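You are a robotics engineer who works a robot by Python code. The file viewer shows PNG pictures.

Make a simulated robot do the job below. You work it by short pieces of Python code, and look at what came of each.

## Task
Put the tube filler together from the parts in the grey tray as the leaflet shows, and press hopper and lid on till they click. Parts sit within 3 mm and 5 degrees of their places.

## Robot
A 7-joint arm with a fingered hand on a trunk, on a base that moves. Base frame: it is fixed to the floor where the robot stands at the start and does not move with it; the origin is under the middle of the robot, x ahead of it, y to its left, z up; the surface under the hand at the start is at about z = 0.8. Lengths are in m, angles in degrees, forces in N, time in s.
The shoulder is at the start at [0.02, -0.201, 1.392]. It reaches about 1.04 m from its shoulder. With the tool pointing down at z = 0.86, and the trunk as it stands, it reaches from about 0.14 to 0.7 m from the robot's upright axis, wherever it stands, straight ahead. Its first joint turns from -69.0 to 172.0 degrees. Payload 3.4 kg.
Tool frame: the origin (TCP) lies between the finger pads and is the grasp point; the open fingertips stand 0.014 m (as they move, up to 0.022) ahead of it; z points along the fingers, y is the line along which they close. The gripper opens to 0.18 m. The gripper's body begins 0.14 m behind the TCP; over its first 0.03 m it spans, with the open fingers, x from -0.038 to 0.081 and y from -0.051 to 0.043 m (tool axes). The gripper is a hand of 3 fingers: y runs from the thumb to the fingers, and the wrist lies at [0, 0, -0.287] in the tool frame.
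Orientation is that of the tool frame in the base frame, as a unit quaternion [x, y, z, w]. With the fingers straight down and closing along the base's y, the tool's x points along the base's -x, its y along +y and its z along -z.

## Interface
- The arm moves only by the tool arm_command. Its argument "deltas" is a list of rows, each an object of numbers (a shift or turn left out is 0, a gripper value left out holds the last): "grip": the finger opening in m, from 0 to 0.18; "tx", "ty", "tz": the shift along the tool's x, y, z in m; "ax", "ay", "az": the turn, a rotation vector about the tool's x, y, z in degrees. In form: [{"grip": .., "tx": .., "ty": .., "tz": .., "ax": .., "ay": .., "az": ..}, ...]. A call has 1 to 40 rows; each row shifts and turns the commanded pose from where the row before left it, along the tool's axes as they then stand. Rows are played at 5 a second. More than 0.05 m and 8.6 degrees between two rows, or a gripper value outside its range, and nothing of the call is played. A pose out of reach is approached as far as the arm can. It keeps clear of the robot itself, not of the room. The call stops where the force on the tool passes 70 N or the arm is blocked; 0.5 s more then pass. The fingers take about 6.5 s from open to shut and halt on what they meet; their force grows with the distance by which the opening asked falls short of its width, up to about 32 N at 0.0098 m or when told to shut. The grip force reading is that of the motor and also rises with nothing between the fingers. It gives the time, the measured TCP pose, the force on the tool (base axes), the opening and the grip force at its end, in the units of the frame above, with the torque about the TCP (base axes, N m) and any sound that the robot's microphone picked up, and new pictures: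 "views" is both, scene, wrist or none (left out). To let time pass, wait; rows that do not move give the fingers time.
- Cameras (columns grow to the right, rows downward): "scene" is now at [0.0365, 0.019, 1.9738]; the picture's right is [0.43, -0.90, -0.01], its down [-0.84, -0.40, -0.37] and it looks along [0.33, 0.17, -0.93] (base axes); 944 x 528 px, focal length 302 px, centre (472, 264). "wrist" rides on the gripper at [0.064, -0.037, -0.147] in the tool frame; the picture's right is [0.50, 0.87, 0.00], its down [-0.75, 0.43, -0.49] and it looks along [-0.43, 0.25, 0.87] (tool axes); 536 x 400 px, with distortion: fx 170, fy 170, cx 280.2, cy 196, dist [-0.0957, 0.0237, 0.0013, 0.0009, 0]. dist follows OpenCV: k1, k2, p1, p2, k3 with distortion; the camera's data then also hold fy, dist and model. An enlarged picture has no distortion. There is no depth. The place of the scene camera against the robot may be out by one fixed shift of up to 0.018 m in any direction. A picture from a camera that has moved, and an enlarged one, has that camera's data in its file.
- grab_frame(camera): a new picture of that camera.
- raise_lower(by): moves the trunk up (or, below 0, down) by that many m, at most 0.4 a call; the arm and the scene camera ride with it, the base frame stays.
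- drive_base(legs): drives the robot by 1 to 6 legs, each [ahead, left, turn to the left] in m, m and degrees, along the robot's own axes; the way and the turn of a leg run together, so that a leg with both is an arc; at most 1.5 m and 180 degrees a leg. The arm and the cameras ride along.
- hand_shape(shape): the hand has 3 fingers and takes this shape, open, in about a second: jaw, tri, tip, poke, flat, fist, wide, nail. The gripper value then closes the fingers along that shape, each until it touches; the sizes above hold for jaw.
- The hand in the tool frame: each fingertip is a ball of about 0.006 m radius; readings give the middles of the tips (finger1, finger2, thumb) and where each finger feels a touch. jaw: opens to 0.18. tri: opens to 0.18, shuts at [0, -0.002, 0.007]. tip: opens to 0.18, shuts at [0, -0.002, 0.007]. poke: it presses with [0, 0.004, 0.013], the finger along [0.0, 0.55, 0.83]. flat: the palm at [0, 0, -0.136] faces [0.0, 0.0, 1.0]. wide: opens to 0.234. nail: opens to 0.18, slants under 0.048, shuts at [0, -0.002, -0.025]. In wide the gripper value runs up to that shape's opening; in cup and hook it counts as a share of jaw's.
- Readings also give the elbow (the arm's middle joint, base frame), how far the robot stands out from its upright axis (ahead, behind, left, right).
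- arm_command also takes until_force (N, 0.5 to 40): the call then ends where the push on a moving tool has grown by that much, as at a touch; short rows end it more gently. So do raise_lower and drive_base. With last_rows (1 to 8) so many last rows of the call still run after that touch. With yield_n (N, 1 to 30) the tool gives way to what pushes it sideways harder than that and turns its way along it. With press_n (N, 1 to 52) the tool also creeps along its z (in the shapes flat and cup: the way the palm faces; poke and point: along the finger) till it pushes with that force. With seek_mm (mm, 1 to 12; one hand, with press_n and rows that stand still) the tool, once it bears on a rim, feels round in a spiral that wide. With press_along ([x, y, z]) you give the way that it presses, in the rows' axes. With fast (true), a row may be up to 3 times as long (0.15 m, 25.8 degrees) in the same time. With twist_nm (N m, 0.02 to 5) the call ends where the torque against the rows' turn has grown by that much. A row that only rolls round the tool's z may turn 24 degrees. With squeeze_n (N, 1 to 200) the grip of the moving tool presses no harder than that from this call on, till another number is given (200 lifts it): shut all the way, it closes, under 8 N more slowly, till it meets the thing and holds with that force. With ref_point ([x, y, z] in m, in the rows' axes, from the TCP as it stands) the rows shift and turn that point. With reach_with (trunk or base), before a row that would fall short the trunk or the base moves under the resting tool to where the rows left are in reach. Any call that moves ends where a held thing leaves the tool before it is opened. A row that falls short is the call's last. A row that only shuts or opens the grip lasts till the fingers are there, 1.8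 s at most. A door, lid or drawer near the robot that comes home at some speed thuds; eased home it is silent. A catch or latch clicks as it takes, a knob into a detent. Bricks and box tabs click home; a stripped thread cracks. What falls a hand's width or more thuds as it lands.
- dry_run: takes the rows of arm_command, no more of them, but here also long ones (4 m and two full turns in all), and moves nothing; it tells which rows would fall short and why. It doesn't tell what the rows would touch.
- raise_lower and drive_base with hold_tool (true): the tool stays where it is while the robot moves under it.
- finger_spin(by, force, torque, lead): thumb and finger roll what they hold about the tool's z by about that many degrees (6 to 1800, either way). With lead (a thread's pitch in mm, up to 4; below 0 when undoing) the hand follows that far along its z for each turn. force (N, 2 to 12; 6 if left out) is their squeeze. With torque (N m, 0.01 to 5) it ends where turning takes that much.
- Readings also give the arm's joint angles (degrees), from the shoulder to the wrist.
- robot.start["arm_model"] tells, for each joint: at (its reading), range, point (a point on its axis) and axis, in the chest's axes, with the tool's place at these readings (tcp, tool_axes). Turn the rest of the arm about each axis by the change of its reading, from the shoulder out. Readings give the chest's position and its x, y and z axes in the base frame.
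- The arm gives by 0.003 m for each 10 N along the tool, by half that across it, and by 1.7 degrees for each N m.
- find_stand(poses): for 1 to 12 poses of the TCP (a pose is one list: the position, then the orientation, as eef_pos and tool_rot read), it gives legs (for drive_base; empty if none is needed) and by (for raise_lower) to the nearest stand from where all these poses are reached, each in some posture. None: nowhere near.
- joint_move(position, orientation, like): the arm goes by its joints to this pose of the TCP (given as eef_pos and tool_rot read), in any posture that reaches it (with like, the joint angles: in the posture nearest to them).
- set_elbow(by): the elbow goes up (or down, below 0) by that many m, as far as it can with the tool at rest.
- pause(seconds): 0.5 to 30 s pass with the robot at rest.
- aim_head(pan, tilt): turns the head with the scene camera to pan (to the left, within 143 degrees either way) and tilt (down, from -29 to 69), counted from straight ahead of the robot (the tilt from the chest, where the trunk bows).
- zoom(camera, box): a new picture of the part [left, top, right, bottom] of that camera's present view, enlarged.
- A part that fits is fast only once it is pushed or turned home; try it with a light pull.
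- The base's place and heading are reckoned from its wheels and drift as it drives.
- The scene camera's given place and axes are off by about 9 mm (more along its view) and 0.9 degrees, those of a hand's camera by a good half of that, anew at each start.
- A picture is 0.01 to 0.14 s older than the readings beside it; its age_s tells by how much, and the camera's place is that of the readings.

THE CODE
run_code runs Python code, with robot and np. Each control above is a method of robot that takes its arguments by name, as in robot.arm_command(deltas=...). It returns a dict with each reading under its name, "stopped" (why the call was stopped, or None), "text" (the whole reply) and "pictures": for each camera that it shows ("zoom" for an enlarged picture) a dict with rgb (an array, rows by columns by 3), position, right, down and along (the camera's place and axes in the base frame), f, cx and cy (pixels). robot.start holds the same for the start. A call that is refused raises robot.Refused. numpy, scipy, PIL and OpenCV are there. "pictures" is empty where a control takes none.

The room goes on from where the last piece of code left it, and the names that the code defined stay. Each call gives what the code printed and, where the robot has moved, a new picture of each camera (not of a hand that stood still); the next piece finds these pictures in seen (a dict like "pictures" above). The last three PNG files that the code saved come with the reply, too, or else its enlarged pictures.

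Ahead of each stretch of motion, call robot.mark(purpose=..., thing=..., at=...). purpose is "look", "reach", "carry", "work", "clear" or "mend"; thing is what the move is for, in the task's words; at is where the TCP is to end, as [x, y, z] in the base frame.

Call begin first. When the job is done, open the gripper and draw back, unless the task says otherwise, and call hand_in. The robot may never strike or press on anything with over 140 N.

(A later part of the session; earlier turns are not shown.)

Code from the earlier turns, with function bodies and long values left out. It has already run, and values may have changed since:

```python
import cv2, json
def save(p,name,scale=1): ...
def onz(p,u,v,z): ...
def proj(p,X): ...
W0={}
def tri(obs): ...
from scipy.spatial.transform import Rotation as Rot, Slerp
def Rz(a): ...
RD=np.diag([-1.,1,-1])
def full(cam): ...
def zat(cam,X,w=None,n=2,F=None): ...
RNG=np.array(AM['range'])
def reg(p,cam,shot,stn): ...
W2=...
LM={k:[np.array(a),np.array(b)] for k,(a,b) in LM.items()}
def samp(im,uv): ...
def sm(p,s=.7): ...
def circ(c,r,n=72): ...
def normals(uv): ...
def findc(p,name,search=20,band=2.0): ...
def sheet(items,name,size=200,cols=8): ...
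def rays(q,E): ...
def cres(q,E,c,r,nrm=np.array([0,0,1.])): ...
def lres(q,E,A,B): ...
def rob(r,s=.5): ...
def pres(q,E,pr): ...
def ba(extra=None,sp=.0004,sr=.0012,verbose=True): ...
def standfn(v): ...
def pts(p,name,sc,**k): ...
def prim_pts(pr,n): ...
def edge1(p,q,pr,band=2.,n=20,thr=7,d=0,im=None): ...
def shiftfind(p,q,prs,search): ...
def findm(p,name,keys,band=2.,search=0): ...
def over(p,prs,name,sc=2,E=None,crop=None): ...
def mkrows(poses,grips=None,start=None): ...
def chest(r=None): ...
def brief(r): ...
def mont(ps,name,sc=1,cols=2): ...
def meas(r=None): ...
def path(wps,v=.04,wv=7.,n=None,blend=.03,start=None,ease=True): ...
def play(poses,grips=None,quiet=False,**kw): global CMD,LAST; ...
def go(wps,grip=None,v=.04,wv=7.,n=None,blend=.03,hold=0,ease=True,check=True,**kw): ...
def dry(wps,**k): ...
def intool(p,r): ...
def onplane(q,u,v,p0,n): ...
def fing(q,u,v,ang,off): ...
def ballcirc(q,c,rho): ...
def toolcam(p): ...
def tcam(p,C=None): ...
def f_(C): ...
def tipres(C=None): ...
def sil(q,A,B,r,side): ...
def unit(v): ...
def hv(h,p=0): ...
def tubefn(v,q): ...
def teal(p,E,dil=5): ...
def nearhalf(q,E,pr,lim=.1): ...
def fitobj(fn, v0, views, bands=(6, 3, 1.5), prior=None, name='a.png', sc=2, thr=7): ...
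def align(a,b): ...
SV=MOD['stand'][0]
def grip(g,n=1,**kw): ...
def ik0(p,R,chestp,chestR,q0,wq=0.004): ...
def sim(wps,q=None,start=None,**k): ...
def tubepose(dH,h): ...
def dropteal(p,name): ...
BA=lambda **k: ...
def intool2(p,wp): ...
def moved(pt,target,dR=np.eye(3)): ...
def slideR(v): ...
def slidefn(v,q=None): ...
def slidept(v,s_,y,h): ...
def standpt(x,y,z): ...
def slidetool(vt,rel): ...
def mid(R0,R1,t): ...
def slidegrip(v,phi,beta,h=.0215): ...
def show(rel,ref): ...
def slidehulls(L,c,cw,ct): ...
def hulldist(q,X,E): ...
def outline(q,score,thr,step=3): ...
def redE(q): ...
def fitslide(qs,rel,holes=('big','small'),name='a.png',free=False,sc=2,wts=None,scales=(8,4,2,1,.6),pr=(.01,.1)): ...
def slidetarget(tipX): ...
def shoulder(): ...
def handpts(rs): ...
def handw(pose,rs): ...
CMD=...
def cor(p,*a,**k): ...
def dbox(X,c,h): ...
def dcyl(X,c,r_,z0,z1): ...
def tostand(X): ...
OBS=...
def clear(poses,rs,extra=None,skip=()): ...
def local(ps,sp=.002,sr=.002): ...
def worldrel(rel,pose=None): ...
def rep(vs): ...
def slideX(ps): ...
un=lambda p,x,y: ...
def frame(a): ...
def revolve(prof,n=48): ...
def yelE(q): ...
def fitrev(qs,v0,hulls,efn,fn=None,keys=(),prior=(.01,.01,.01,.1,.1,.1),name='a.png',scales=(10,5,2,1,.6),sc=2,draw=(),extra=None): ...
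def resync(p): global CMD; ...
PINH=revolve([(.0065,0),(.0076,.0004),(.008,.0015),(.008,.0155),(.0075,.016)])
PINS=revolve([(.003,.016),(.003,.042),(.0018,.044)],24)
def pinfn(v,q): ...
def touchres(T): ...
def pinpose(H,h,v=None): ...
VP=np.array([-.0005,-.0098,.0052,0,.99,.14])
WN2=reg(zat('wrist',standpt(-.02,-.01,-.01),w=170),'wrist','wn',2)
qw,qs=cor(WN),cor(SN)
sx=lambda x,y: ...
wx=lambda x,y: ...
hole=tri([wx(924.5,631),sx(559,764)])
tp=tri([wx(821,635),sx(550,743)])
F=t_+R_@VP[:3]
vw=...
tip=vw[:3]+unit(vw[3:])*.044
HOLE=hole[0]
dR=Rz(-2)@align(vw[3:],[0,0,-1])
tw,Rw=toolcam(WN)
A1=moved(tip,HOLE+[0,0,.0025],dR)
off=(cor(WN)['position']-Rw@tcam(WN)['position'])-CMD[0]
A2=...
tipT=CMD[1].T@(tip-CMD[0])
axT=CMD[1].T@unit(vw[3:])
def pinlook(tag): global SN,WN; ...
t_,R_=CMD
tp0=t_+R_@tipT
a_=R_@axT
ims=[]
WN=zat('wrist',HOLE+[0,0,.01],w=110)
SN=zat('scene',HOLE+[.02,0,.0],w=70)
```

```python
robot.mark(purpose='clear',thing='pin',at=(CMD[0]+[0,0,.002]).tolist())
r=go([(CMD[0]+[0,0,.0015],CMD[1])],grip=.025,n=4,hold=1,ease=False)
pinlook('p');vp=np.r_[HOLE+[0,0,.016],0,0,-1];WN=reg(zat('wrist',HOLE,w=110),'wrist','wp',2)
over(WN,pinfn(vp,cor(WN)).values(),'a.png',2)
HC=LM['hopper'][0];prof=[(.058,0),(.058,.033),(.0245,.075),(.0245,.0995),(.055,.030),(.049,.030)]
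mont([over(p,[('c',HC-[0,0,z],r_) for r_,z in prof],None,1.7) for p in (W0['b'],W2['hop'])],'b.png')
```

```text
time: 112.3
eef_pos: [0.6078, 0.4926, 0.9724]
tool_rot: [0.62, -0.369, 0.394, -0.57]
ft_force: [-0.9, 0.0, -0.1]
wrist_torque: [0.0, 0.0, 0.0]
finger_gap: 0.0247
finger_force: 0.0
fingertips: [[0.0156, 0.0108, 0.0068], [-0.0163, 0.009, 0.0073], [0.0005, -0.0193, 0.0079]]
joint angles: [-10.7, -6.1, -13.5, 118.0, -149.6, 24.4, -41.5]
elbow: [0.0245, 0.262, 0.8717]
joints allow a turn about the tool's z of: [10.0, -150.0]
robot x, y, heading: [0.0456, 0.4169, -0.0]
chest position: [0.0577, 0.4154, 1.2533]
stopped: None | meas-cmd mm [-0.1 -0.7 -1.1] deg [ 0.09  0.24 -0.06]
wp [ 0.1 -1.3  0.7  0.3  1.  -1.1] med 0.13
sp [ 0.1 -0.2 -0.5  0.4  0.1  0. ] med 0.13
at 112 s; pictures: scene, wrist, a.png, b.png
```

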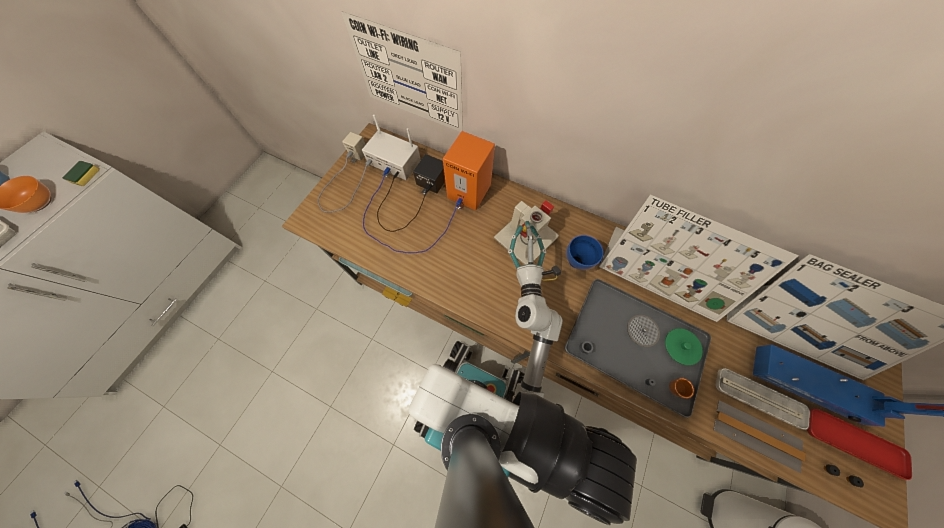

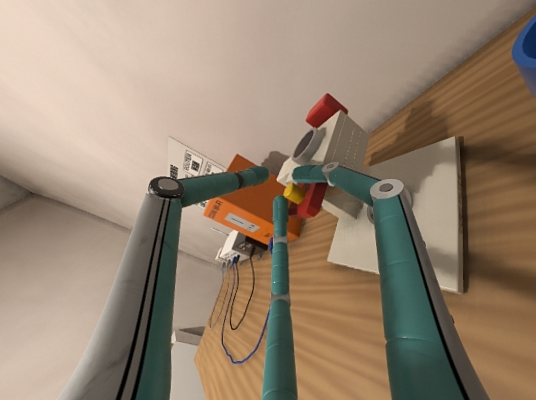

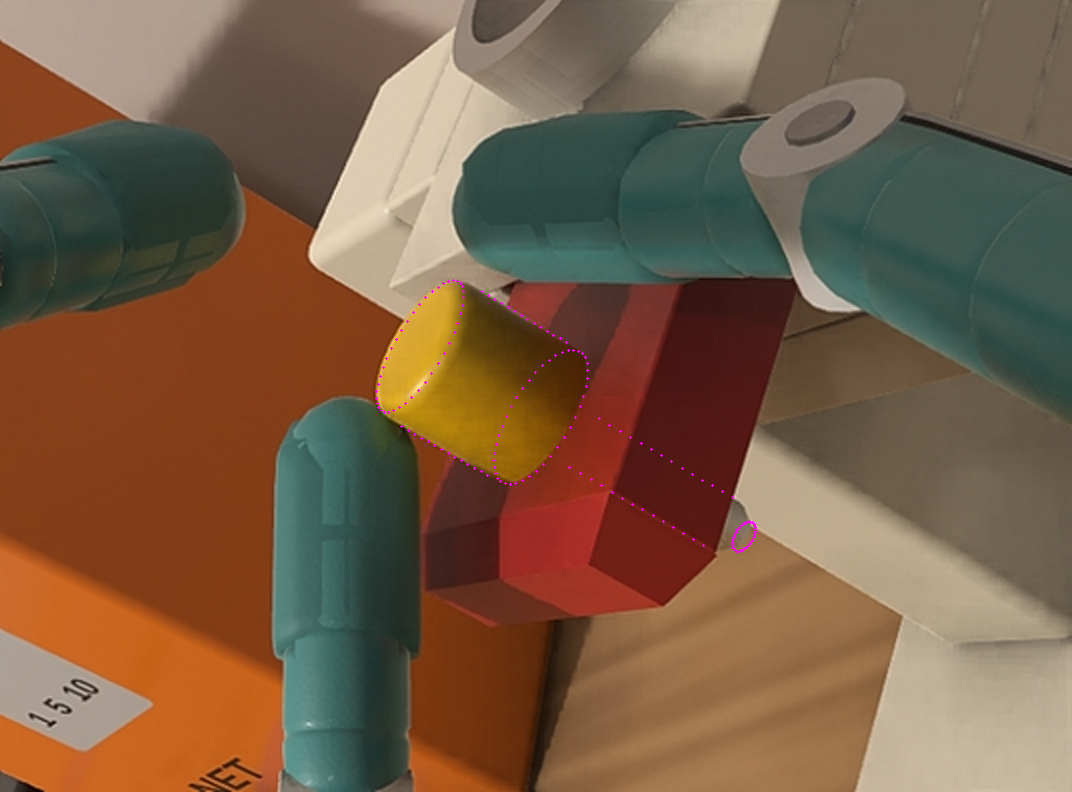

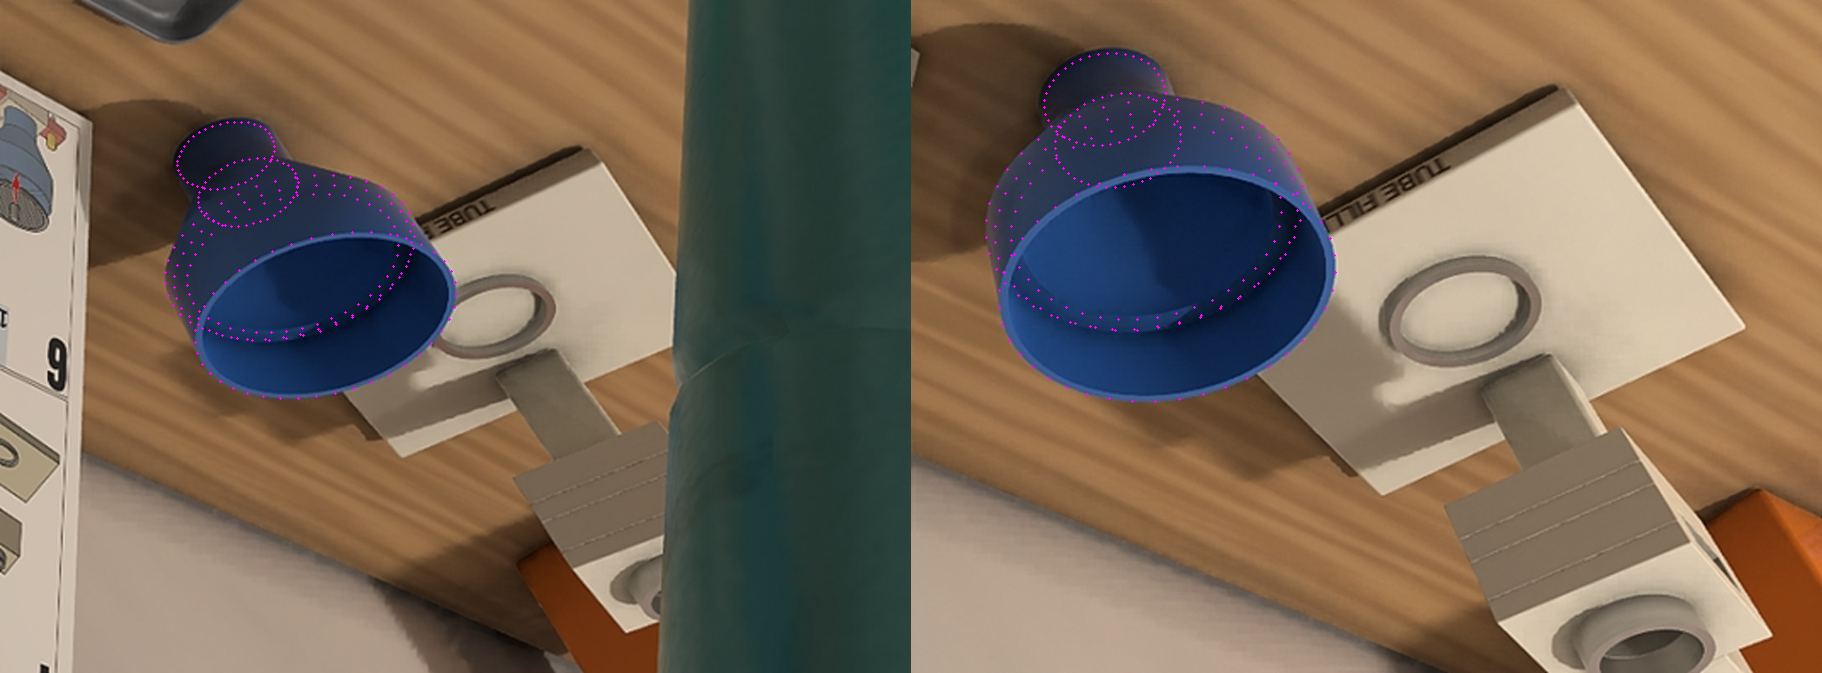

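```python
OBS['slide']=lambda X:np.minimum(dbox(tostand(X),[-.002,0,-.0147],[.072,.019,.006]),dbox(tostand(X),[.058,0,-.0037],[.011,.019,.017]))
OBS['pin']=lambda X:np.minimum(dcyl(X,HOLE,.008,HOLE[2],HOLE[2]+.016),dcyl(X,HOLE,.003,HOLE[2]-.028,HOLE[2]))
c0,R0=CMD
for yaw in (100,130):
    RH=Rz(yaw)@RD;GH=HC+[0,0,-.007];AX=np.array([SV[0],SV[1],0])
    wp=[(c0+[0,-.005,.045],mid(R0,RH,.08)),(np.array([.63,.39,1.04]),mid(R0,RH,.55)),(GH+[0,0,.10],RH),(GH+[0,0,.04],RH)]
    w2=[(GH,RH),(GH+[0,.01,.17],RH),(AX+[0,0,1.085],RH),(AX+[0,0,1.05],RH)]
    q_=sim(wp);sim(w2,q_,start=wp[-1]);dry(wp+w2);clear([(GH,RH)],.076,skip=('hopper',))
```

```text
[  68.   30.  -54.   75. -116.  106.   26.] travel [ 87.  87.  82.  72.  66.  90. 126.] maxstep 92 err 0.0160 elbow [0.4  0.05 1.13]
[  85.    5.  -59.   57. -113.  111.   36.] travel [25. 25. 10. 20. 13. 18. 11.] maxstep 3 err 0.0000 elbow [0.46 0.21 1.22]
would fall short: row 3, 4, 5, 6, 7, 8, 9, 10, 11, 12, 13, 14, 15, 17, 18, 23, 24, 25, 26, 27, 28 (row 3: the arm would meet the robot's body; short by 0.017 m and 5.0 degrees; another posture of the arm reaches the last pose; with reach_with the robot looks for a place from which the rows are in reach)
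clearance mm {'head': 102.1, 'column': 172.1, 'collar': 117.8, 'wall': 144.7, 'leaflet': 67.0, 'table': 79.6, 'sealer': 549.4, 'slide': 118.5, 'pin': 135.5}
[  64.   27.  -46.   76. -123.  111.   -7.] travel [82. 55. 63. 72. 59. 95. 47.] maxstep 13 err 0.0009 elbow [0.4  0.07 1.11]
[  85.    5.  -59.   57. -113.  111.    6.] travel [29. 25. 16. 21. 20. 13. 14.] maxstep 3 err 0.0000 elbow [0.46 0.21 1.22]
would fall short: row 4, 5, 6, 7, 8, 9, 10, 11, 12, 13, 14, 15, 16, 17, 20, 21, 22, 23, 24, 25, 26, 28 (row 4: the arm would meet the robot's body; short by 0.012 m and 5.0 degrees; another posture of the arm reaches the last pose; with reach_with the robot looks for a place from which the rows are in reach)
clearance mm {'head': 95.1, 'column': 163.6, 'collar': 123.9, 'wall': 138.9, 'leaflet': 32.0, 'table': 79.6, 'sealer': 548.2, 'slide': 94.5, 'pin': 170.6}
at 112 s; pictures: scene, wrist
```

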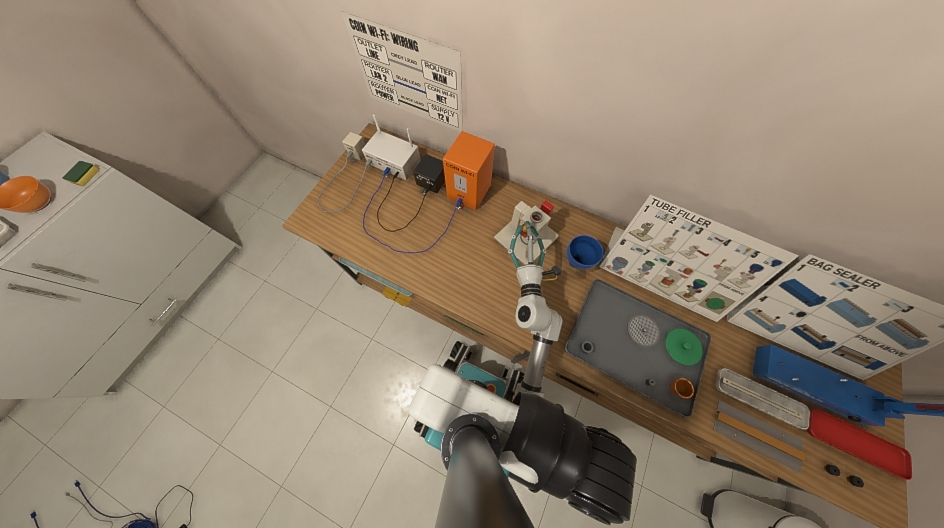

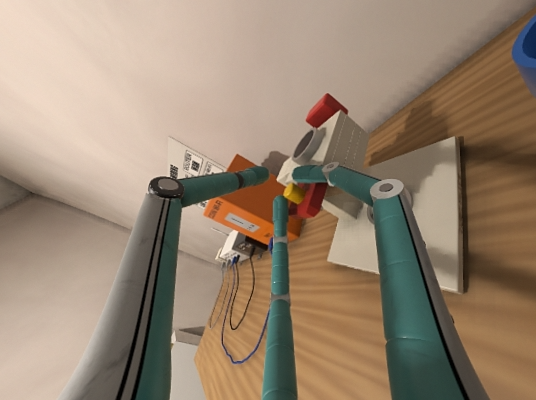

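```python
import inspect
print(CMD); print(OBS if not callable(OBS) else '')
r=robot.grab_frame(camera='scene'); S0=r['pictures']['scene']
from PIL import Image
Image.fromarray(S0['rgb']).resize((1888,1056),Image.LANCZOS).save('s0.png')
r=robot.grab_frame(camera='wrist'); W0=r['pictures']['wrist']
Image.fromarray(W0['rgb']).resize((1072,800),Image.LANCZOS).save('w0.png')
print(r['text'])
```

```text
[array([0.6079, 0.4933, 0.9735]), array([[ 0.4182, -0.0042,  0.9083],
       [-0.9056, -0.0801,  0.4166],
       [ 0.071 , -0.9968, -0.0373]])]
{'head': <function <lambda> at 0x7f8036c32b60>, 'column': <function <lambda> at 0x7f8036c325c0>, 'collar': <function <lambda> at 0x7f8036c32660>, 'wall': <function <lambda> at 0x7f8036c32700>, 'leaflet': <function <lambda> at 0x7f8036c32520>, 'hopper': <function <lambda> at 0x7f8036c32480>, 'table': <function <lambda> at 0x7f8036c327a0>, 'sealer': <function <lambda> at 0x7f8036c302c0>, 'slide': <function <lambda> at 0x7f8036beee80>, 'pin': <function <lambda> at 0x7f8036bef060>}
taken
at 112 s; pictures: s0.png, w0.png
```

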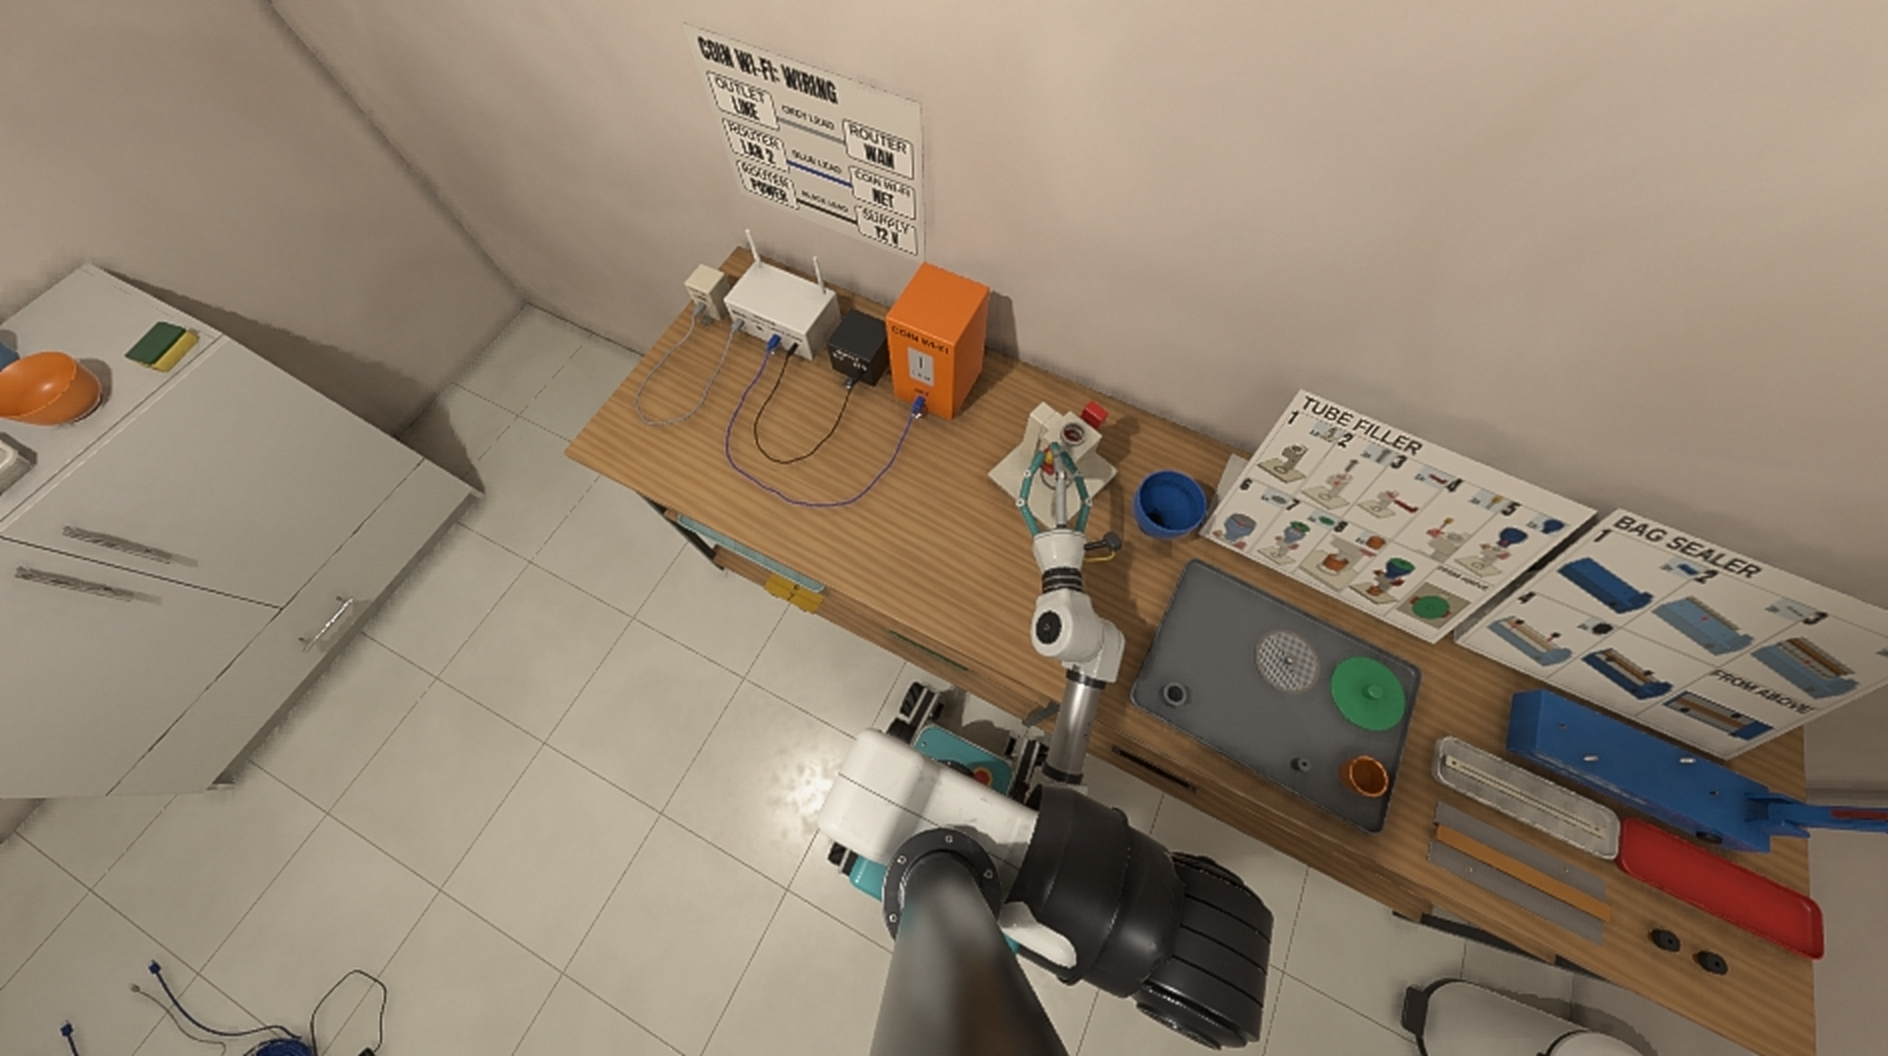

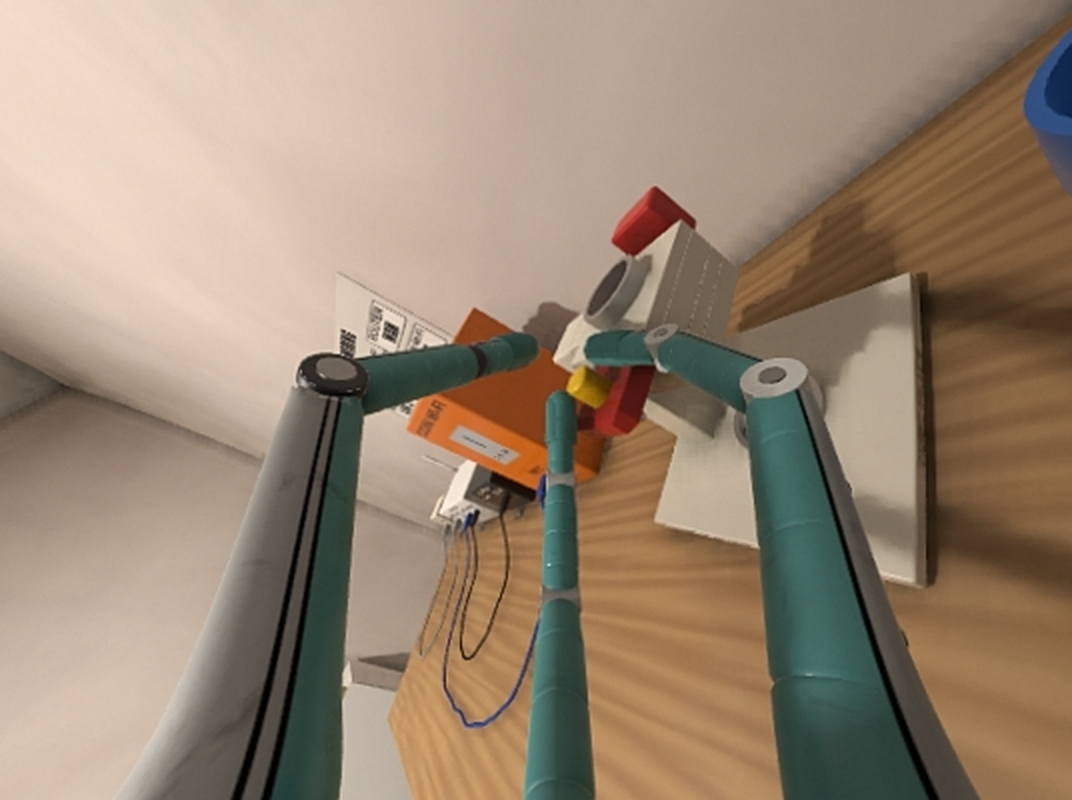

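```python
z1=robot.zoom(camera='scene',box=[595,235,755,325])['pictures']['zoom']
z2=robot.zoom(camera='scene',box=[660,225,820,315])['pictures']['zoom']
Image.fromarray(z1['rgb']).resize((1700,956),Image.LANCZOS).save('l1.png');Image.fromarray(z2['rgb']).resize((1700,956),Image.LANCZOS).save('l2.png')
cp,cR=chest();print(cp,cR.round(3))
for dz in (0,.06,.12,.16):
    for yaw in (70,100,130):
        q=np.array([85,25,-85,75,-95,90,30.]);o=[]
        for p in ([.6606,.2845,.893],[.6606,.2845,1.09],[.669,.479,1.10],[.669,.479,1.05],[.513,.005,.825],[.52,-.127,.825]):
            for _ in range(4): q,er=ik0(np.array(p),Rz(yaw)@RD,cp+[0,0,dz],cR,q)
            o.append((q.round().astype(int).tolist(),round(er,3)))
        print(dz,yaw,o[0],o[2],o[5])
```

```text
[0.0577 0.4154 1.2533] [[ 1.    -0.001  0.033]
 [ 0.001  1.    -0.002]
 [-0.033  0.002  1.   ]]
0 70 ([82, 34, -85, 73, -97, 87, 59], np.float64(0.0)) ([99, 8, -80, 54, -90, 103, 67], np.float64(0.0)) ([76, 78, -92, 76, -89, 72, 18], np.float64(0.0))
0 100 ([83, 34, -86, 73, -97, 87, 29], np.float64(0.0)) ([100, 8, -81, 54, -89, 102, 37], np.float64(0.0)) ([76, 78, -93, 76, -88, 71, -12], np.float64(0.0))
0 130 ([83, 34, -87, 73, -96, 86, -1], np.float64(0.0)) ([100, 8, -82, 54, -89, 102, 7], np.float64(0.0)) ([77, 78, -94, 76, -88, 71, -42], np.float64(0.0))
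0.06 70 ([78, 33, -86, 71, -100, 82, 58], np.float64(0.0)) ([94, 9, -82, 57, -93, 99, 68], np.float64(0.0)) ([69, 75, -92, 72, -88, 65, 16], np.float64(0.0))
0.06 100 ([78, 33, -87, 71, -99, 82, 28], np.float64(0.0)) ([95, 9, -83, 57, -92, 98, 38], np.float64(0.0)) ([70, 75, -94, 72, -87, 65, -14], np.float64(0.0))
0.06 130 ([79, 33, -88, 71, -98, 81, -2], np.float64(0.0)) ([95, 9, -84, 57, -91, 98, 8], np.float64(0.0)) ([70, 75, -95, 72, -87, 64, -44], np.float64(0.0))
0.12 70 ([73, 31, -87, 66, -102, 77, 56], np.float64(0.0)) ([90, 9, -83, 58, -95, 94, 68], np.float64(0.0)) ([62, 70, -91, 65, -86, 59, 14], np.float64(0.0))
0.12 100 ([74, 31, -89, 66, -101, 77, 27], np.float64(0.0)) ([90, 9, -84, 58, -94, 94, 39], np.float64(0.0)) ([63, 70, -93, 65, -86, 58, -16], np.float64(0.0))
0.12 130 ([74, 31, -90, 66, -100, 76, -3], np.float64(0.0)) ([91, 9, -85, 58, -93, 93, 9], np.float64(0.0)) ([63, 70, -94, 65, -85, 58, -46], np.float64(0.0))
0.16 70 ([70, 29, -88, 63, -103, 74, 55], np.float64(0.0)) ([86, 9, -84, 58, -97, 91, 68], np.float64(0.0)) ([57, 67, -90, 60, -85, 55, 12], np.float64(0.0))
0.16 100 ([71, 29, -89, 63, -102, 73, 25], np.float64(0.0)) ([87, 9, -85, 58, -96, 91, 38], np.float64(0.0)) ([58, 67, -91, 60, -85, 55, -18], np.float64(0.0))
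0.16 130 ([72, 29, -91, 63, -101, 73, -5], np.float64(0.0)) ([88, 9, -86, 58, -95, 90, 8], np.float64(0.0)) ([59, 67, -93, 60, -84, 55, -48], np.float64(0.0))
at 112 s; pictures: l1.png, l2.png
```

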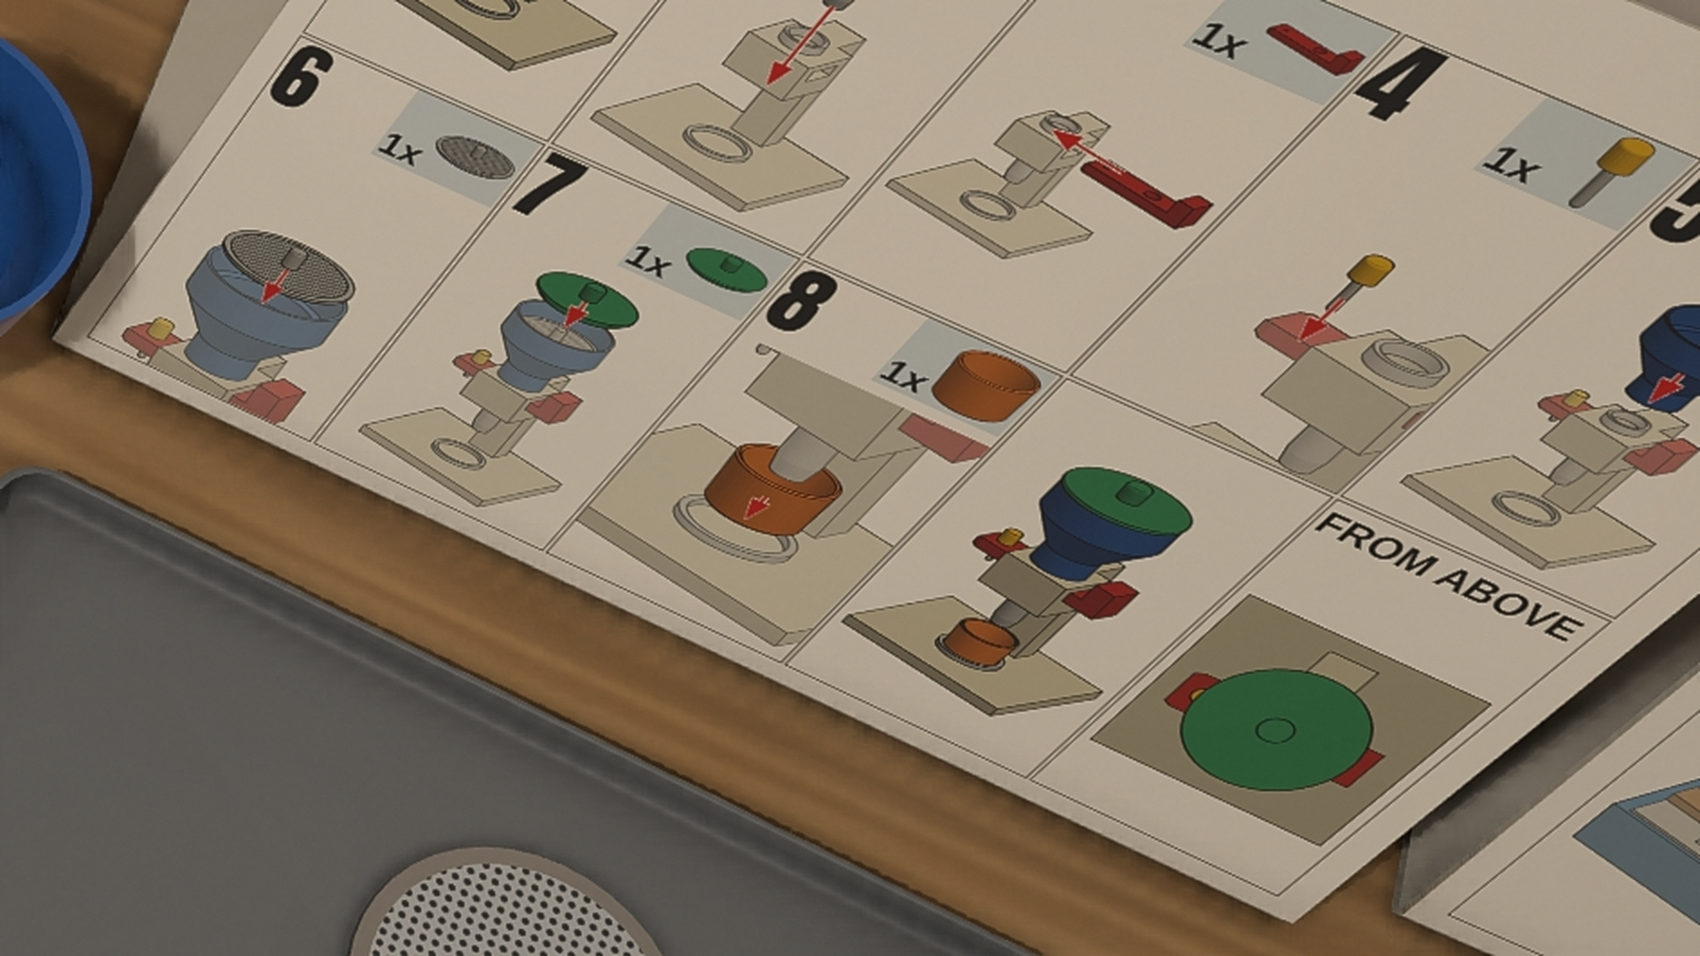

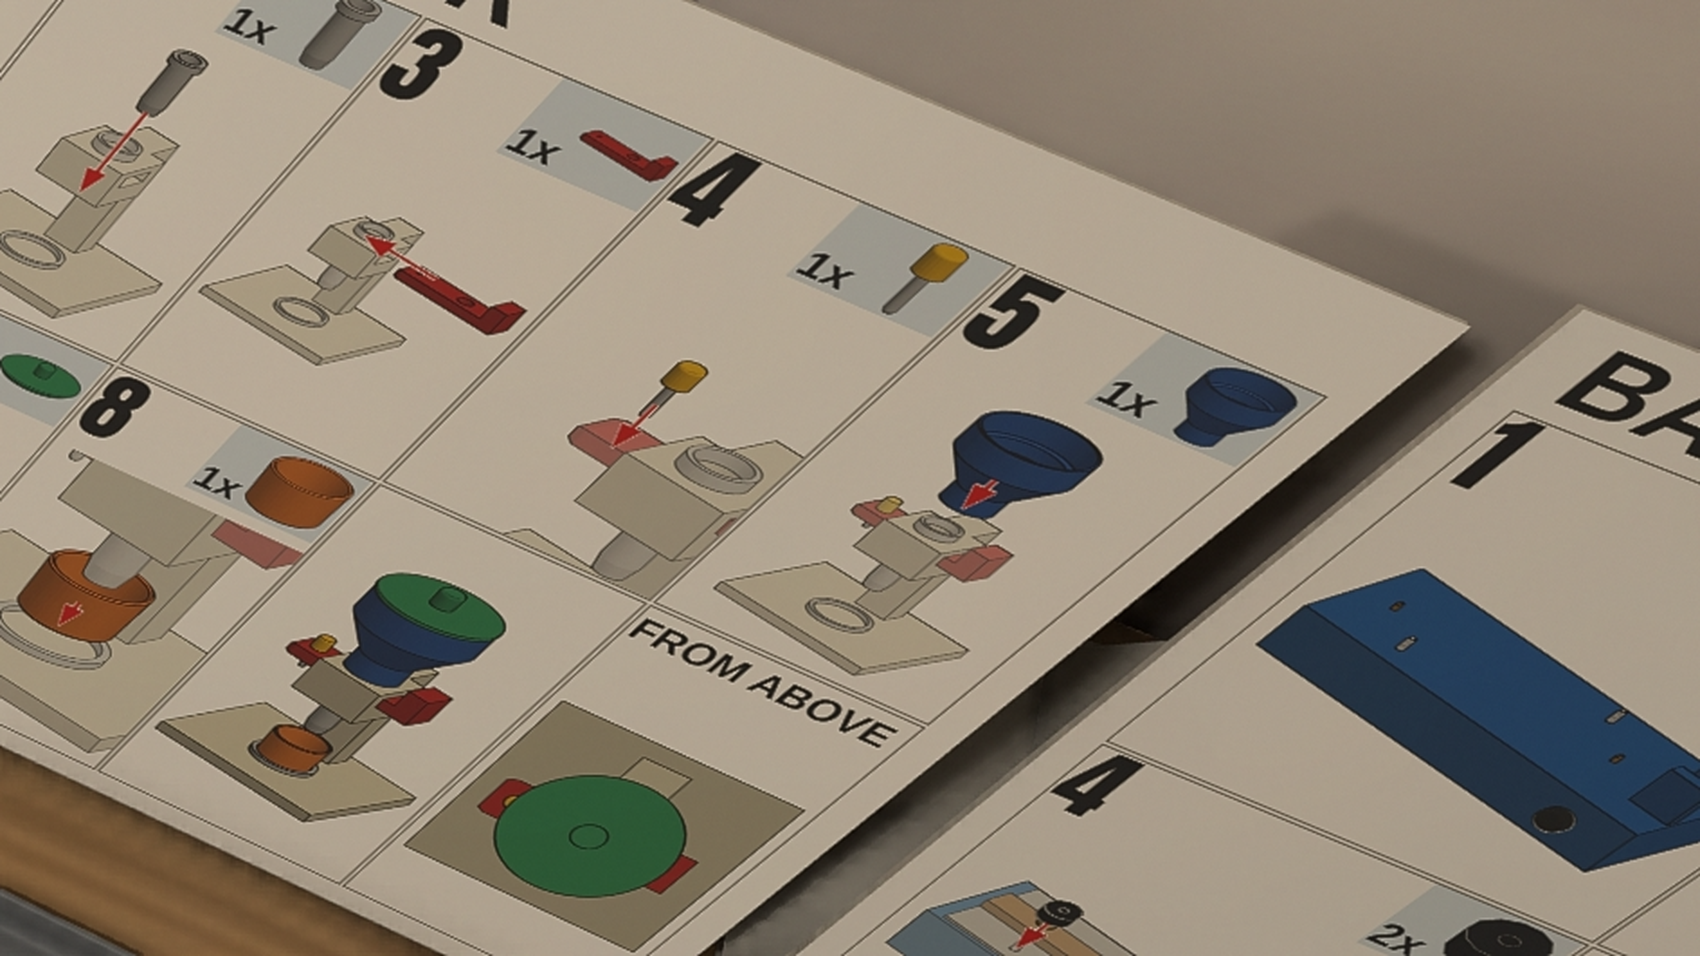

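```python
F=full('scene')
SH={}
for k,X in dict(stand=[.669,.479,.9],hopper=HC-[0,0,.03],sieve=[.513,.005,.81],lid=[.52,-.127,.81],cup=[.384,-.136,.82]).items():
    SH[k]=reg(zat('scene',X,None,3,F),'scene','sH',2)
print(standfn(SV).keys()); print(LM)
mont([SH[k]['rgb'] for k in ('stand','hopper','lid','cup')],'a.png',1,2)
```

```text
dict_keys(['FL0', 'FL1', 'FL2', 'FL3', 'FL4', 'vFL', 'sFL1', 'sFL2', 'svFL', 'FR0', 'FR1', 'FR2', 'FR3', 'FR4', 'vFR', 'sFR1', 'sFR2', 'svFR', 'BR0', 'BR1', 'BR2', 'BR3', 'BR4', 'vBR', 'sBR1', 'sBR2', 'svBR', 'BL0', 'BL1', 'BL2', 'BL3', 'BL4', 'vBL', 'sBL1', 'sBL2', 'svBL', 'tF', 'bF', 'tR', 'bR', 'tB', 'bB', 'tL', 'bL', 'shL1', 'shL2', 'shR1', 'shR2', 'ci', 'co', 'ri', 'ro'])
{'tubeholder': [array([0.3662, 0.1426, 0.8302]), array([0.0129, 0.018 ])], 'pinholder': [array([ 0.3619, -0.0721,  0.8265]), array([0.0035, 0.01  ])], 'small': [array([0.3651, 0.0887, 0.8173]), array([0.0036])], 'big': [array([0.3637, 0.0208, 0.8174]), array([0.01])], 'cup': [array([ 0.3853, -0.1475,  0.8385]), array([0.0249, 0.028 ])], 'sieve': [array([ 0.5129, -0.0052,  0.8087]), array([0.0473, 0.0534])], 'hopper': [array([0.6606, 0.2845, 0.9001]), array([0.0548, 0.0579])], 'tube': [array([0.3507, 0.2837, 0.8681]), array([0.0103, 0.016 ])], 'tubeholder2': [array([0.3764, 0.1642, 0.8298]), array([0.0128, 0.018 ])], 'pinholder2': [array([ 0.362 , -0.0504,  0.8252]), array([0.0034, 0.0101])], 'cup2': [array([ 0.3838, -0.1358,  0.8383]), array([0.0249, 0.028 ])]}
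at 112 s; pictures: a.png
```

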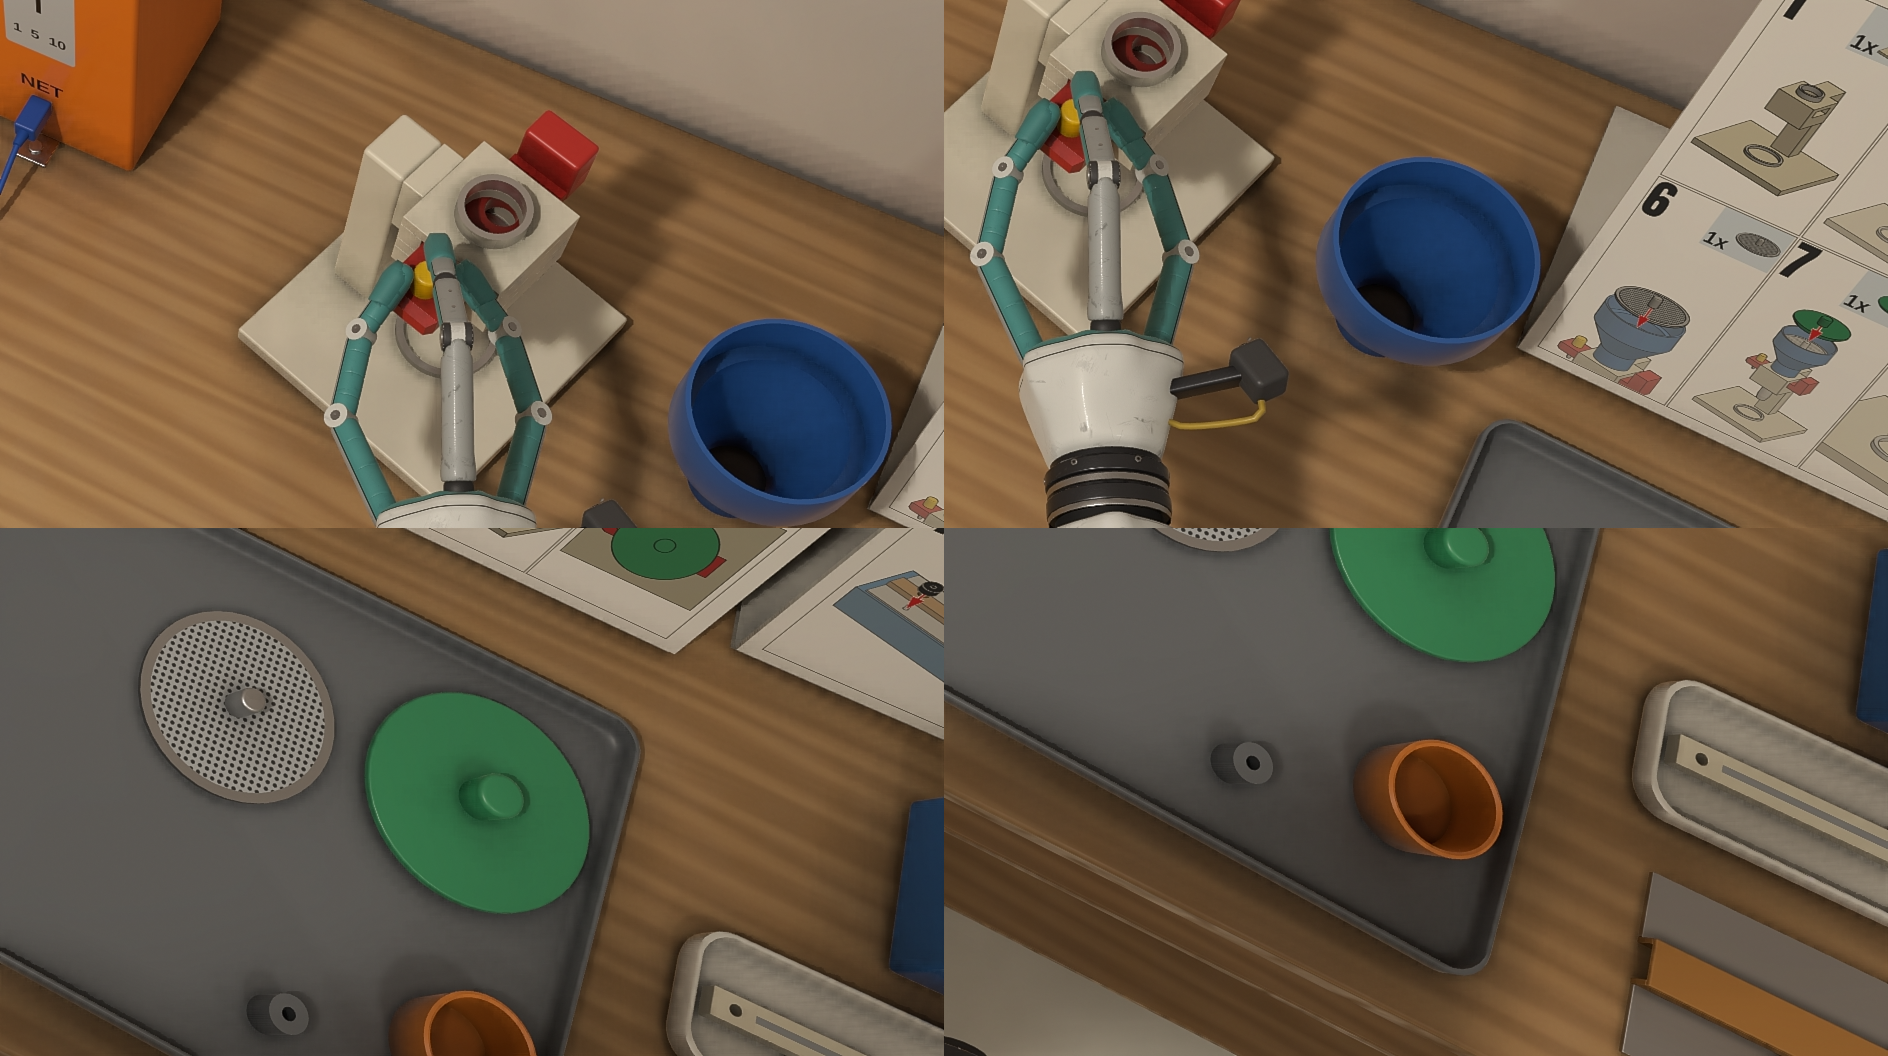

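```python
UP=np.array([0,0,1.])
findm(SH['stand'],'stand',['tF','tR','tB','ci','co','FL0','FL1','FL2','FL3','FL4'][:5],2.,10); local([SH['stand']])
print('hopper shift px',findc(SH['hopper'],'hopper'),'cup',findc(SH['cup'],'cup2'))
q=cor(SH['hopper'])
fitobj(lambda v,q:{'i':('c',np.r_[v[:2],.9001],.0548,UP),'o':('c',np.r_[v[:2],.9001],.0579,UP)},HC[:2],[(q,['i','o>'])],name=None)
q=cor(SH['cup'])
fitobj(lambda v,q:{'i':('c',np.r_[v[:2],.8383],.0249,UP),'o':('c',np.r_[v[:2],.8383],.028,UP)},LM['cup2'][0][:2],[(q,['i','o>'])],name=None)
q=cor(SH['lid'])
s0=onz(q,(237,707-528),.8087);l0=onz(q,(478,803-528),.812);print(s0,l0)
s0=np.ravel(s0);l0=np.ravel(l0)
sievefn=lambda v,q:{'i':('c',np.r_[v[:2],.8087],.0473,UP),'o':('c',np.r_[v[:2],.8087],.0534,UP),'k':('c',np.r_[v[:2],v[2]],v[3],UP),'kb':('c',np.r_[v[:2],.8087],v[3],UP)}
SVv=fitobj(sievefn,[*s0[:2],.824,.007],[(q,['i','o','k'])],name='a.png')
lidfn=lambda v,q:{'o':('c',np.r_[v[:2],v[4]],.058,UP),'k':('c',np.r_[v[:2],v[2]],v[3],UP),'kb':('c',np.r_[v[:2],v[4]],v[3],UP),'ob':('c',np.r_[v[:2],v[5]],.058,UP)}
LVv=fitobj(lidfn,[*l0[:2],.832,.013,.814,.811],[(q,['o>','ob<','k>','kb<'])],name='b.png',prior=[.05,.05,.05,.05,.001,.05])
```

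```text
sH [-0.  -0.5  0.7  0.1  0.4 -0.3] med 0.17
hopper shift px [ 0. -1.] cup [ 0. -1.]
fit [0.6609 0.2846] sd [0.0001 0.0001] med 0.15
fit [ 0.3842 -0.136 ] sd [0.0001 0.0001] med 0.15
Traceback (most recent call last):
  File "code76", line 9, in <module>
    s0=onz(q,(237,707-528),.8087);l0=onz(q,(478,803-528),.812);print(s0,l0)
TypeError: onz() missing 1 required positional argument: 'z'
at 112 s; pictures: none, as the robot has not moved
```

```python
s0=np.ravel(onz(q,237,707-528,.8087));l0=np.ravel(onz(q,478,803-528,.812));print(s0,l0)
sievefn=lambda v,q:{'i':('c',np.r_[v[:2],.8087],.0473,UP),'o':('c',np.r_[v[:2],.8087],.0534,UP),'k':('c',np.r_[v[:2],v[2]],v[3],UP),'kb':('c',np.r_[v[:2],.8087],v[3],UP)}
SVv=fitobj(sievefn,[*s0[:2],.824,.007],[(q,['i','o','k'])],name='a.png')
lidfn=lambda v,q:{'o':('c',np.r_[v[:2],v[4]],.058,UP),'k':('c',np.r_[v[:2],v[2]],v[3],UP),'kb':('c',np.r_[v[:2],v[4]],v[3],UP),'ob':('c',np.r_[v[:2],v[5]],.058,UP)}
LVv=fitobj(lidfn,[*l0[:2],.832,.013,.814,.811],[(q,['o>','ob<','k>','kb<'])],name='b.png',prior=[.05,.05,.05,.05,.001,.05])
```

```text
[0.5143 0.0037 0.8087] [ 0.5184 -0.1268  0.812 ]
fit [0.5152 0.0039 0.8292 0.0081] sd [0.0001 0.0001 0.0003 0.0001] med 0.31
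fit [ 0.5195 -0.126   0.833   0.0112  0.8144  0.8122] sd [0.0004 0.0006 0.0012 0.0002 0.001  0.0012] med 0.19
at 112 s; pictures: a.png, b.png
```

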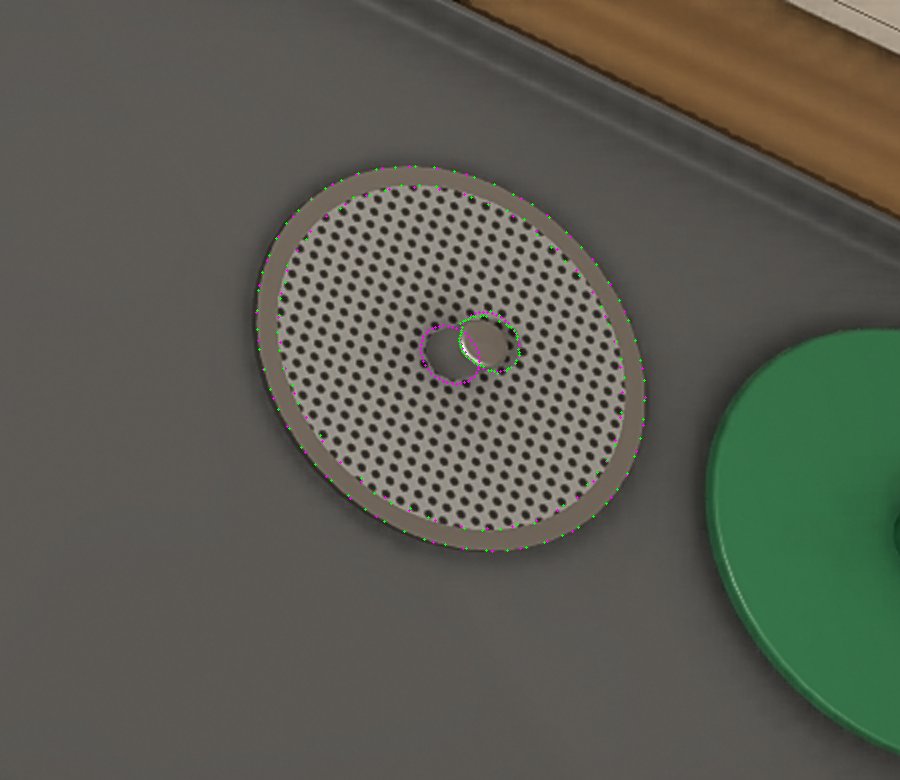

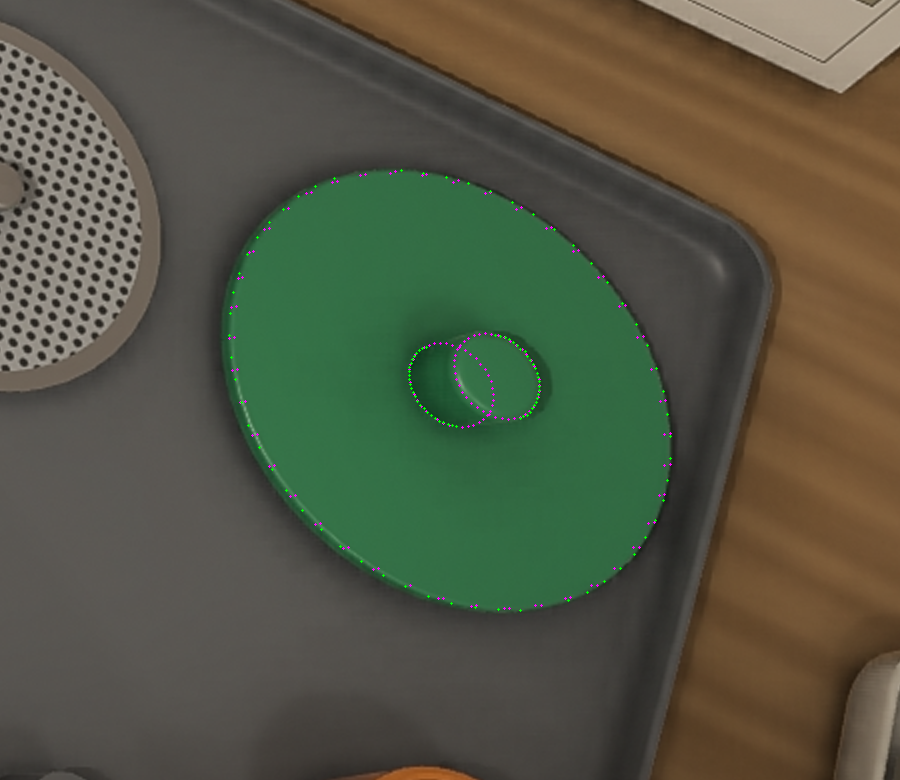

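```python
HC=np.array([.6608,.2846,.9001]);GH=HC+[0,0,-.007]
c0,R0=CMD;RH=Rz(100)@RD;dz=np.array([0,0,.12])
cands={
'direct':[(GH+[0,0,.08]-dz,RH),(GH+[0,0,.04]-dz,RH)],
'A':[(np.array([.63,.36,1.08])-dz,mid(R0,RH,.25)),(GH+[0,0,.08]-dz,RH),(GH+[0,0,.04]-dz,RH)],
'B':[(np.array([.65,.38,1.09])-dz,Rz(10)@mid(R0,RH,.1)),(GH+[0,0,.08]-dz,RH),(GH+[0,0,.04]-dz,RH)],
'C':[(np.array([.66,.32,1.08])-dz,Rz(15)@mid(R0,RH,.25)),(GH+[0,0,.08]-dz,RH),(GH+[0,0,.04]-dz,RH)],
}
for k,w in cands.items():
    print(k);dry(w,blend=.06);sim(w,blend=.06)
print(Rot.from_matrix(RH@R0.T).as_rotvec(degrees=True))
print(RNG)
```

```text
direct
would fall short: row 4, 5, 6, 7, 8, 9, 10, 11, 12, 13, 14, 15, 16, 17 (row 4: the arm would meet the robot's body; short by 0.007 m and 3.0 degrees; another posture of the arm reaches the last pose; with reach_with the robot looks for a place from which the rows are in reach)
[  50.   22.  -36.   73. -138.  105.   15.] travel [ 63.  83.  65.  62.  44.  85. 103.] maxstep 73 err 0.0114 elbow [0.36 0.09 1.03]
A
every row is in reach
[  43.   14.  -19.   76. -155.  112.    6.] travel [55. 28. 48. 63. 28. 93. 50.] maxstep 6 err 0.0001 elbow [0.35 0.14 0.99]
B
every row is in reach
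[  43.   13.  -19.   76. -156.  112.    5.] travel [55. 27. 34. 49. 58. 93. 49.] maxstep 5 err 0.0000 elbow [0.35 0.14 0.99]
C
every row is in reach
[  43.   13.  -19.   76. -156.  112.    6.] travel [55. 30. 42. 47. 52. 93. 48.] maxstep 5 err 0.0000 elbow [0.35 0.14 0.99]
[-23.2408  85.0697 -14.8834]
[[ -66.  170.]
 [ -23.  147.]
 [-147.  147.]
 [   2.  144.]
 [-164.  164.]
 [-115.  115.]
 [-172.  172.]]
at 112 s; pictures: scene, wrist
```

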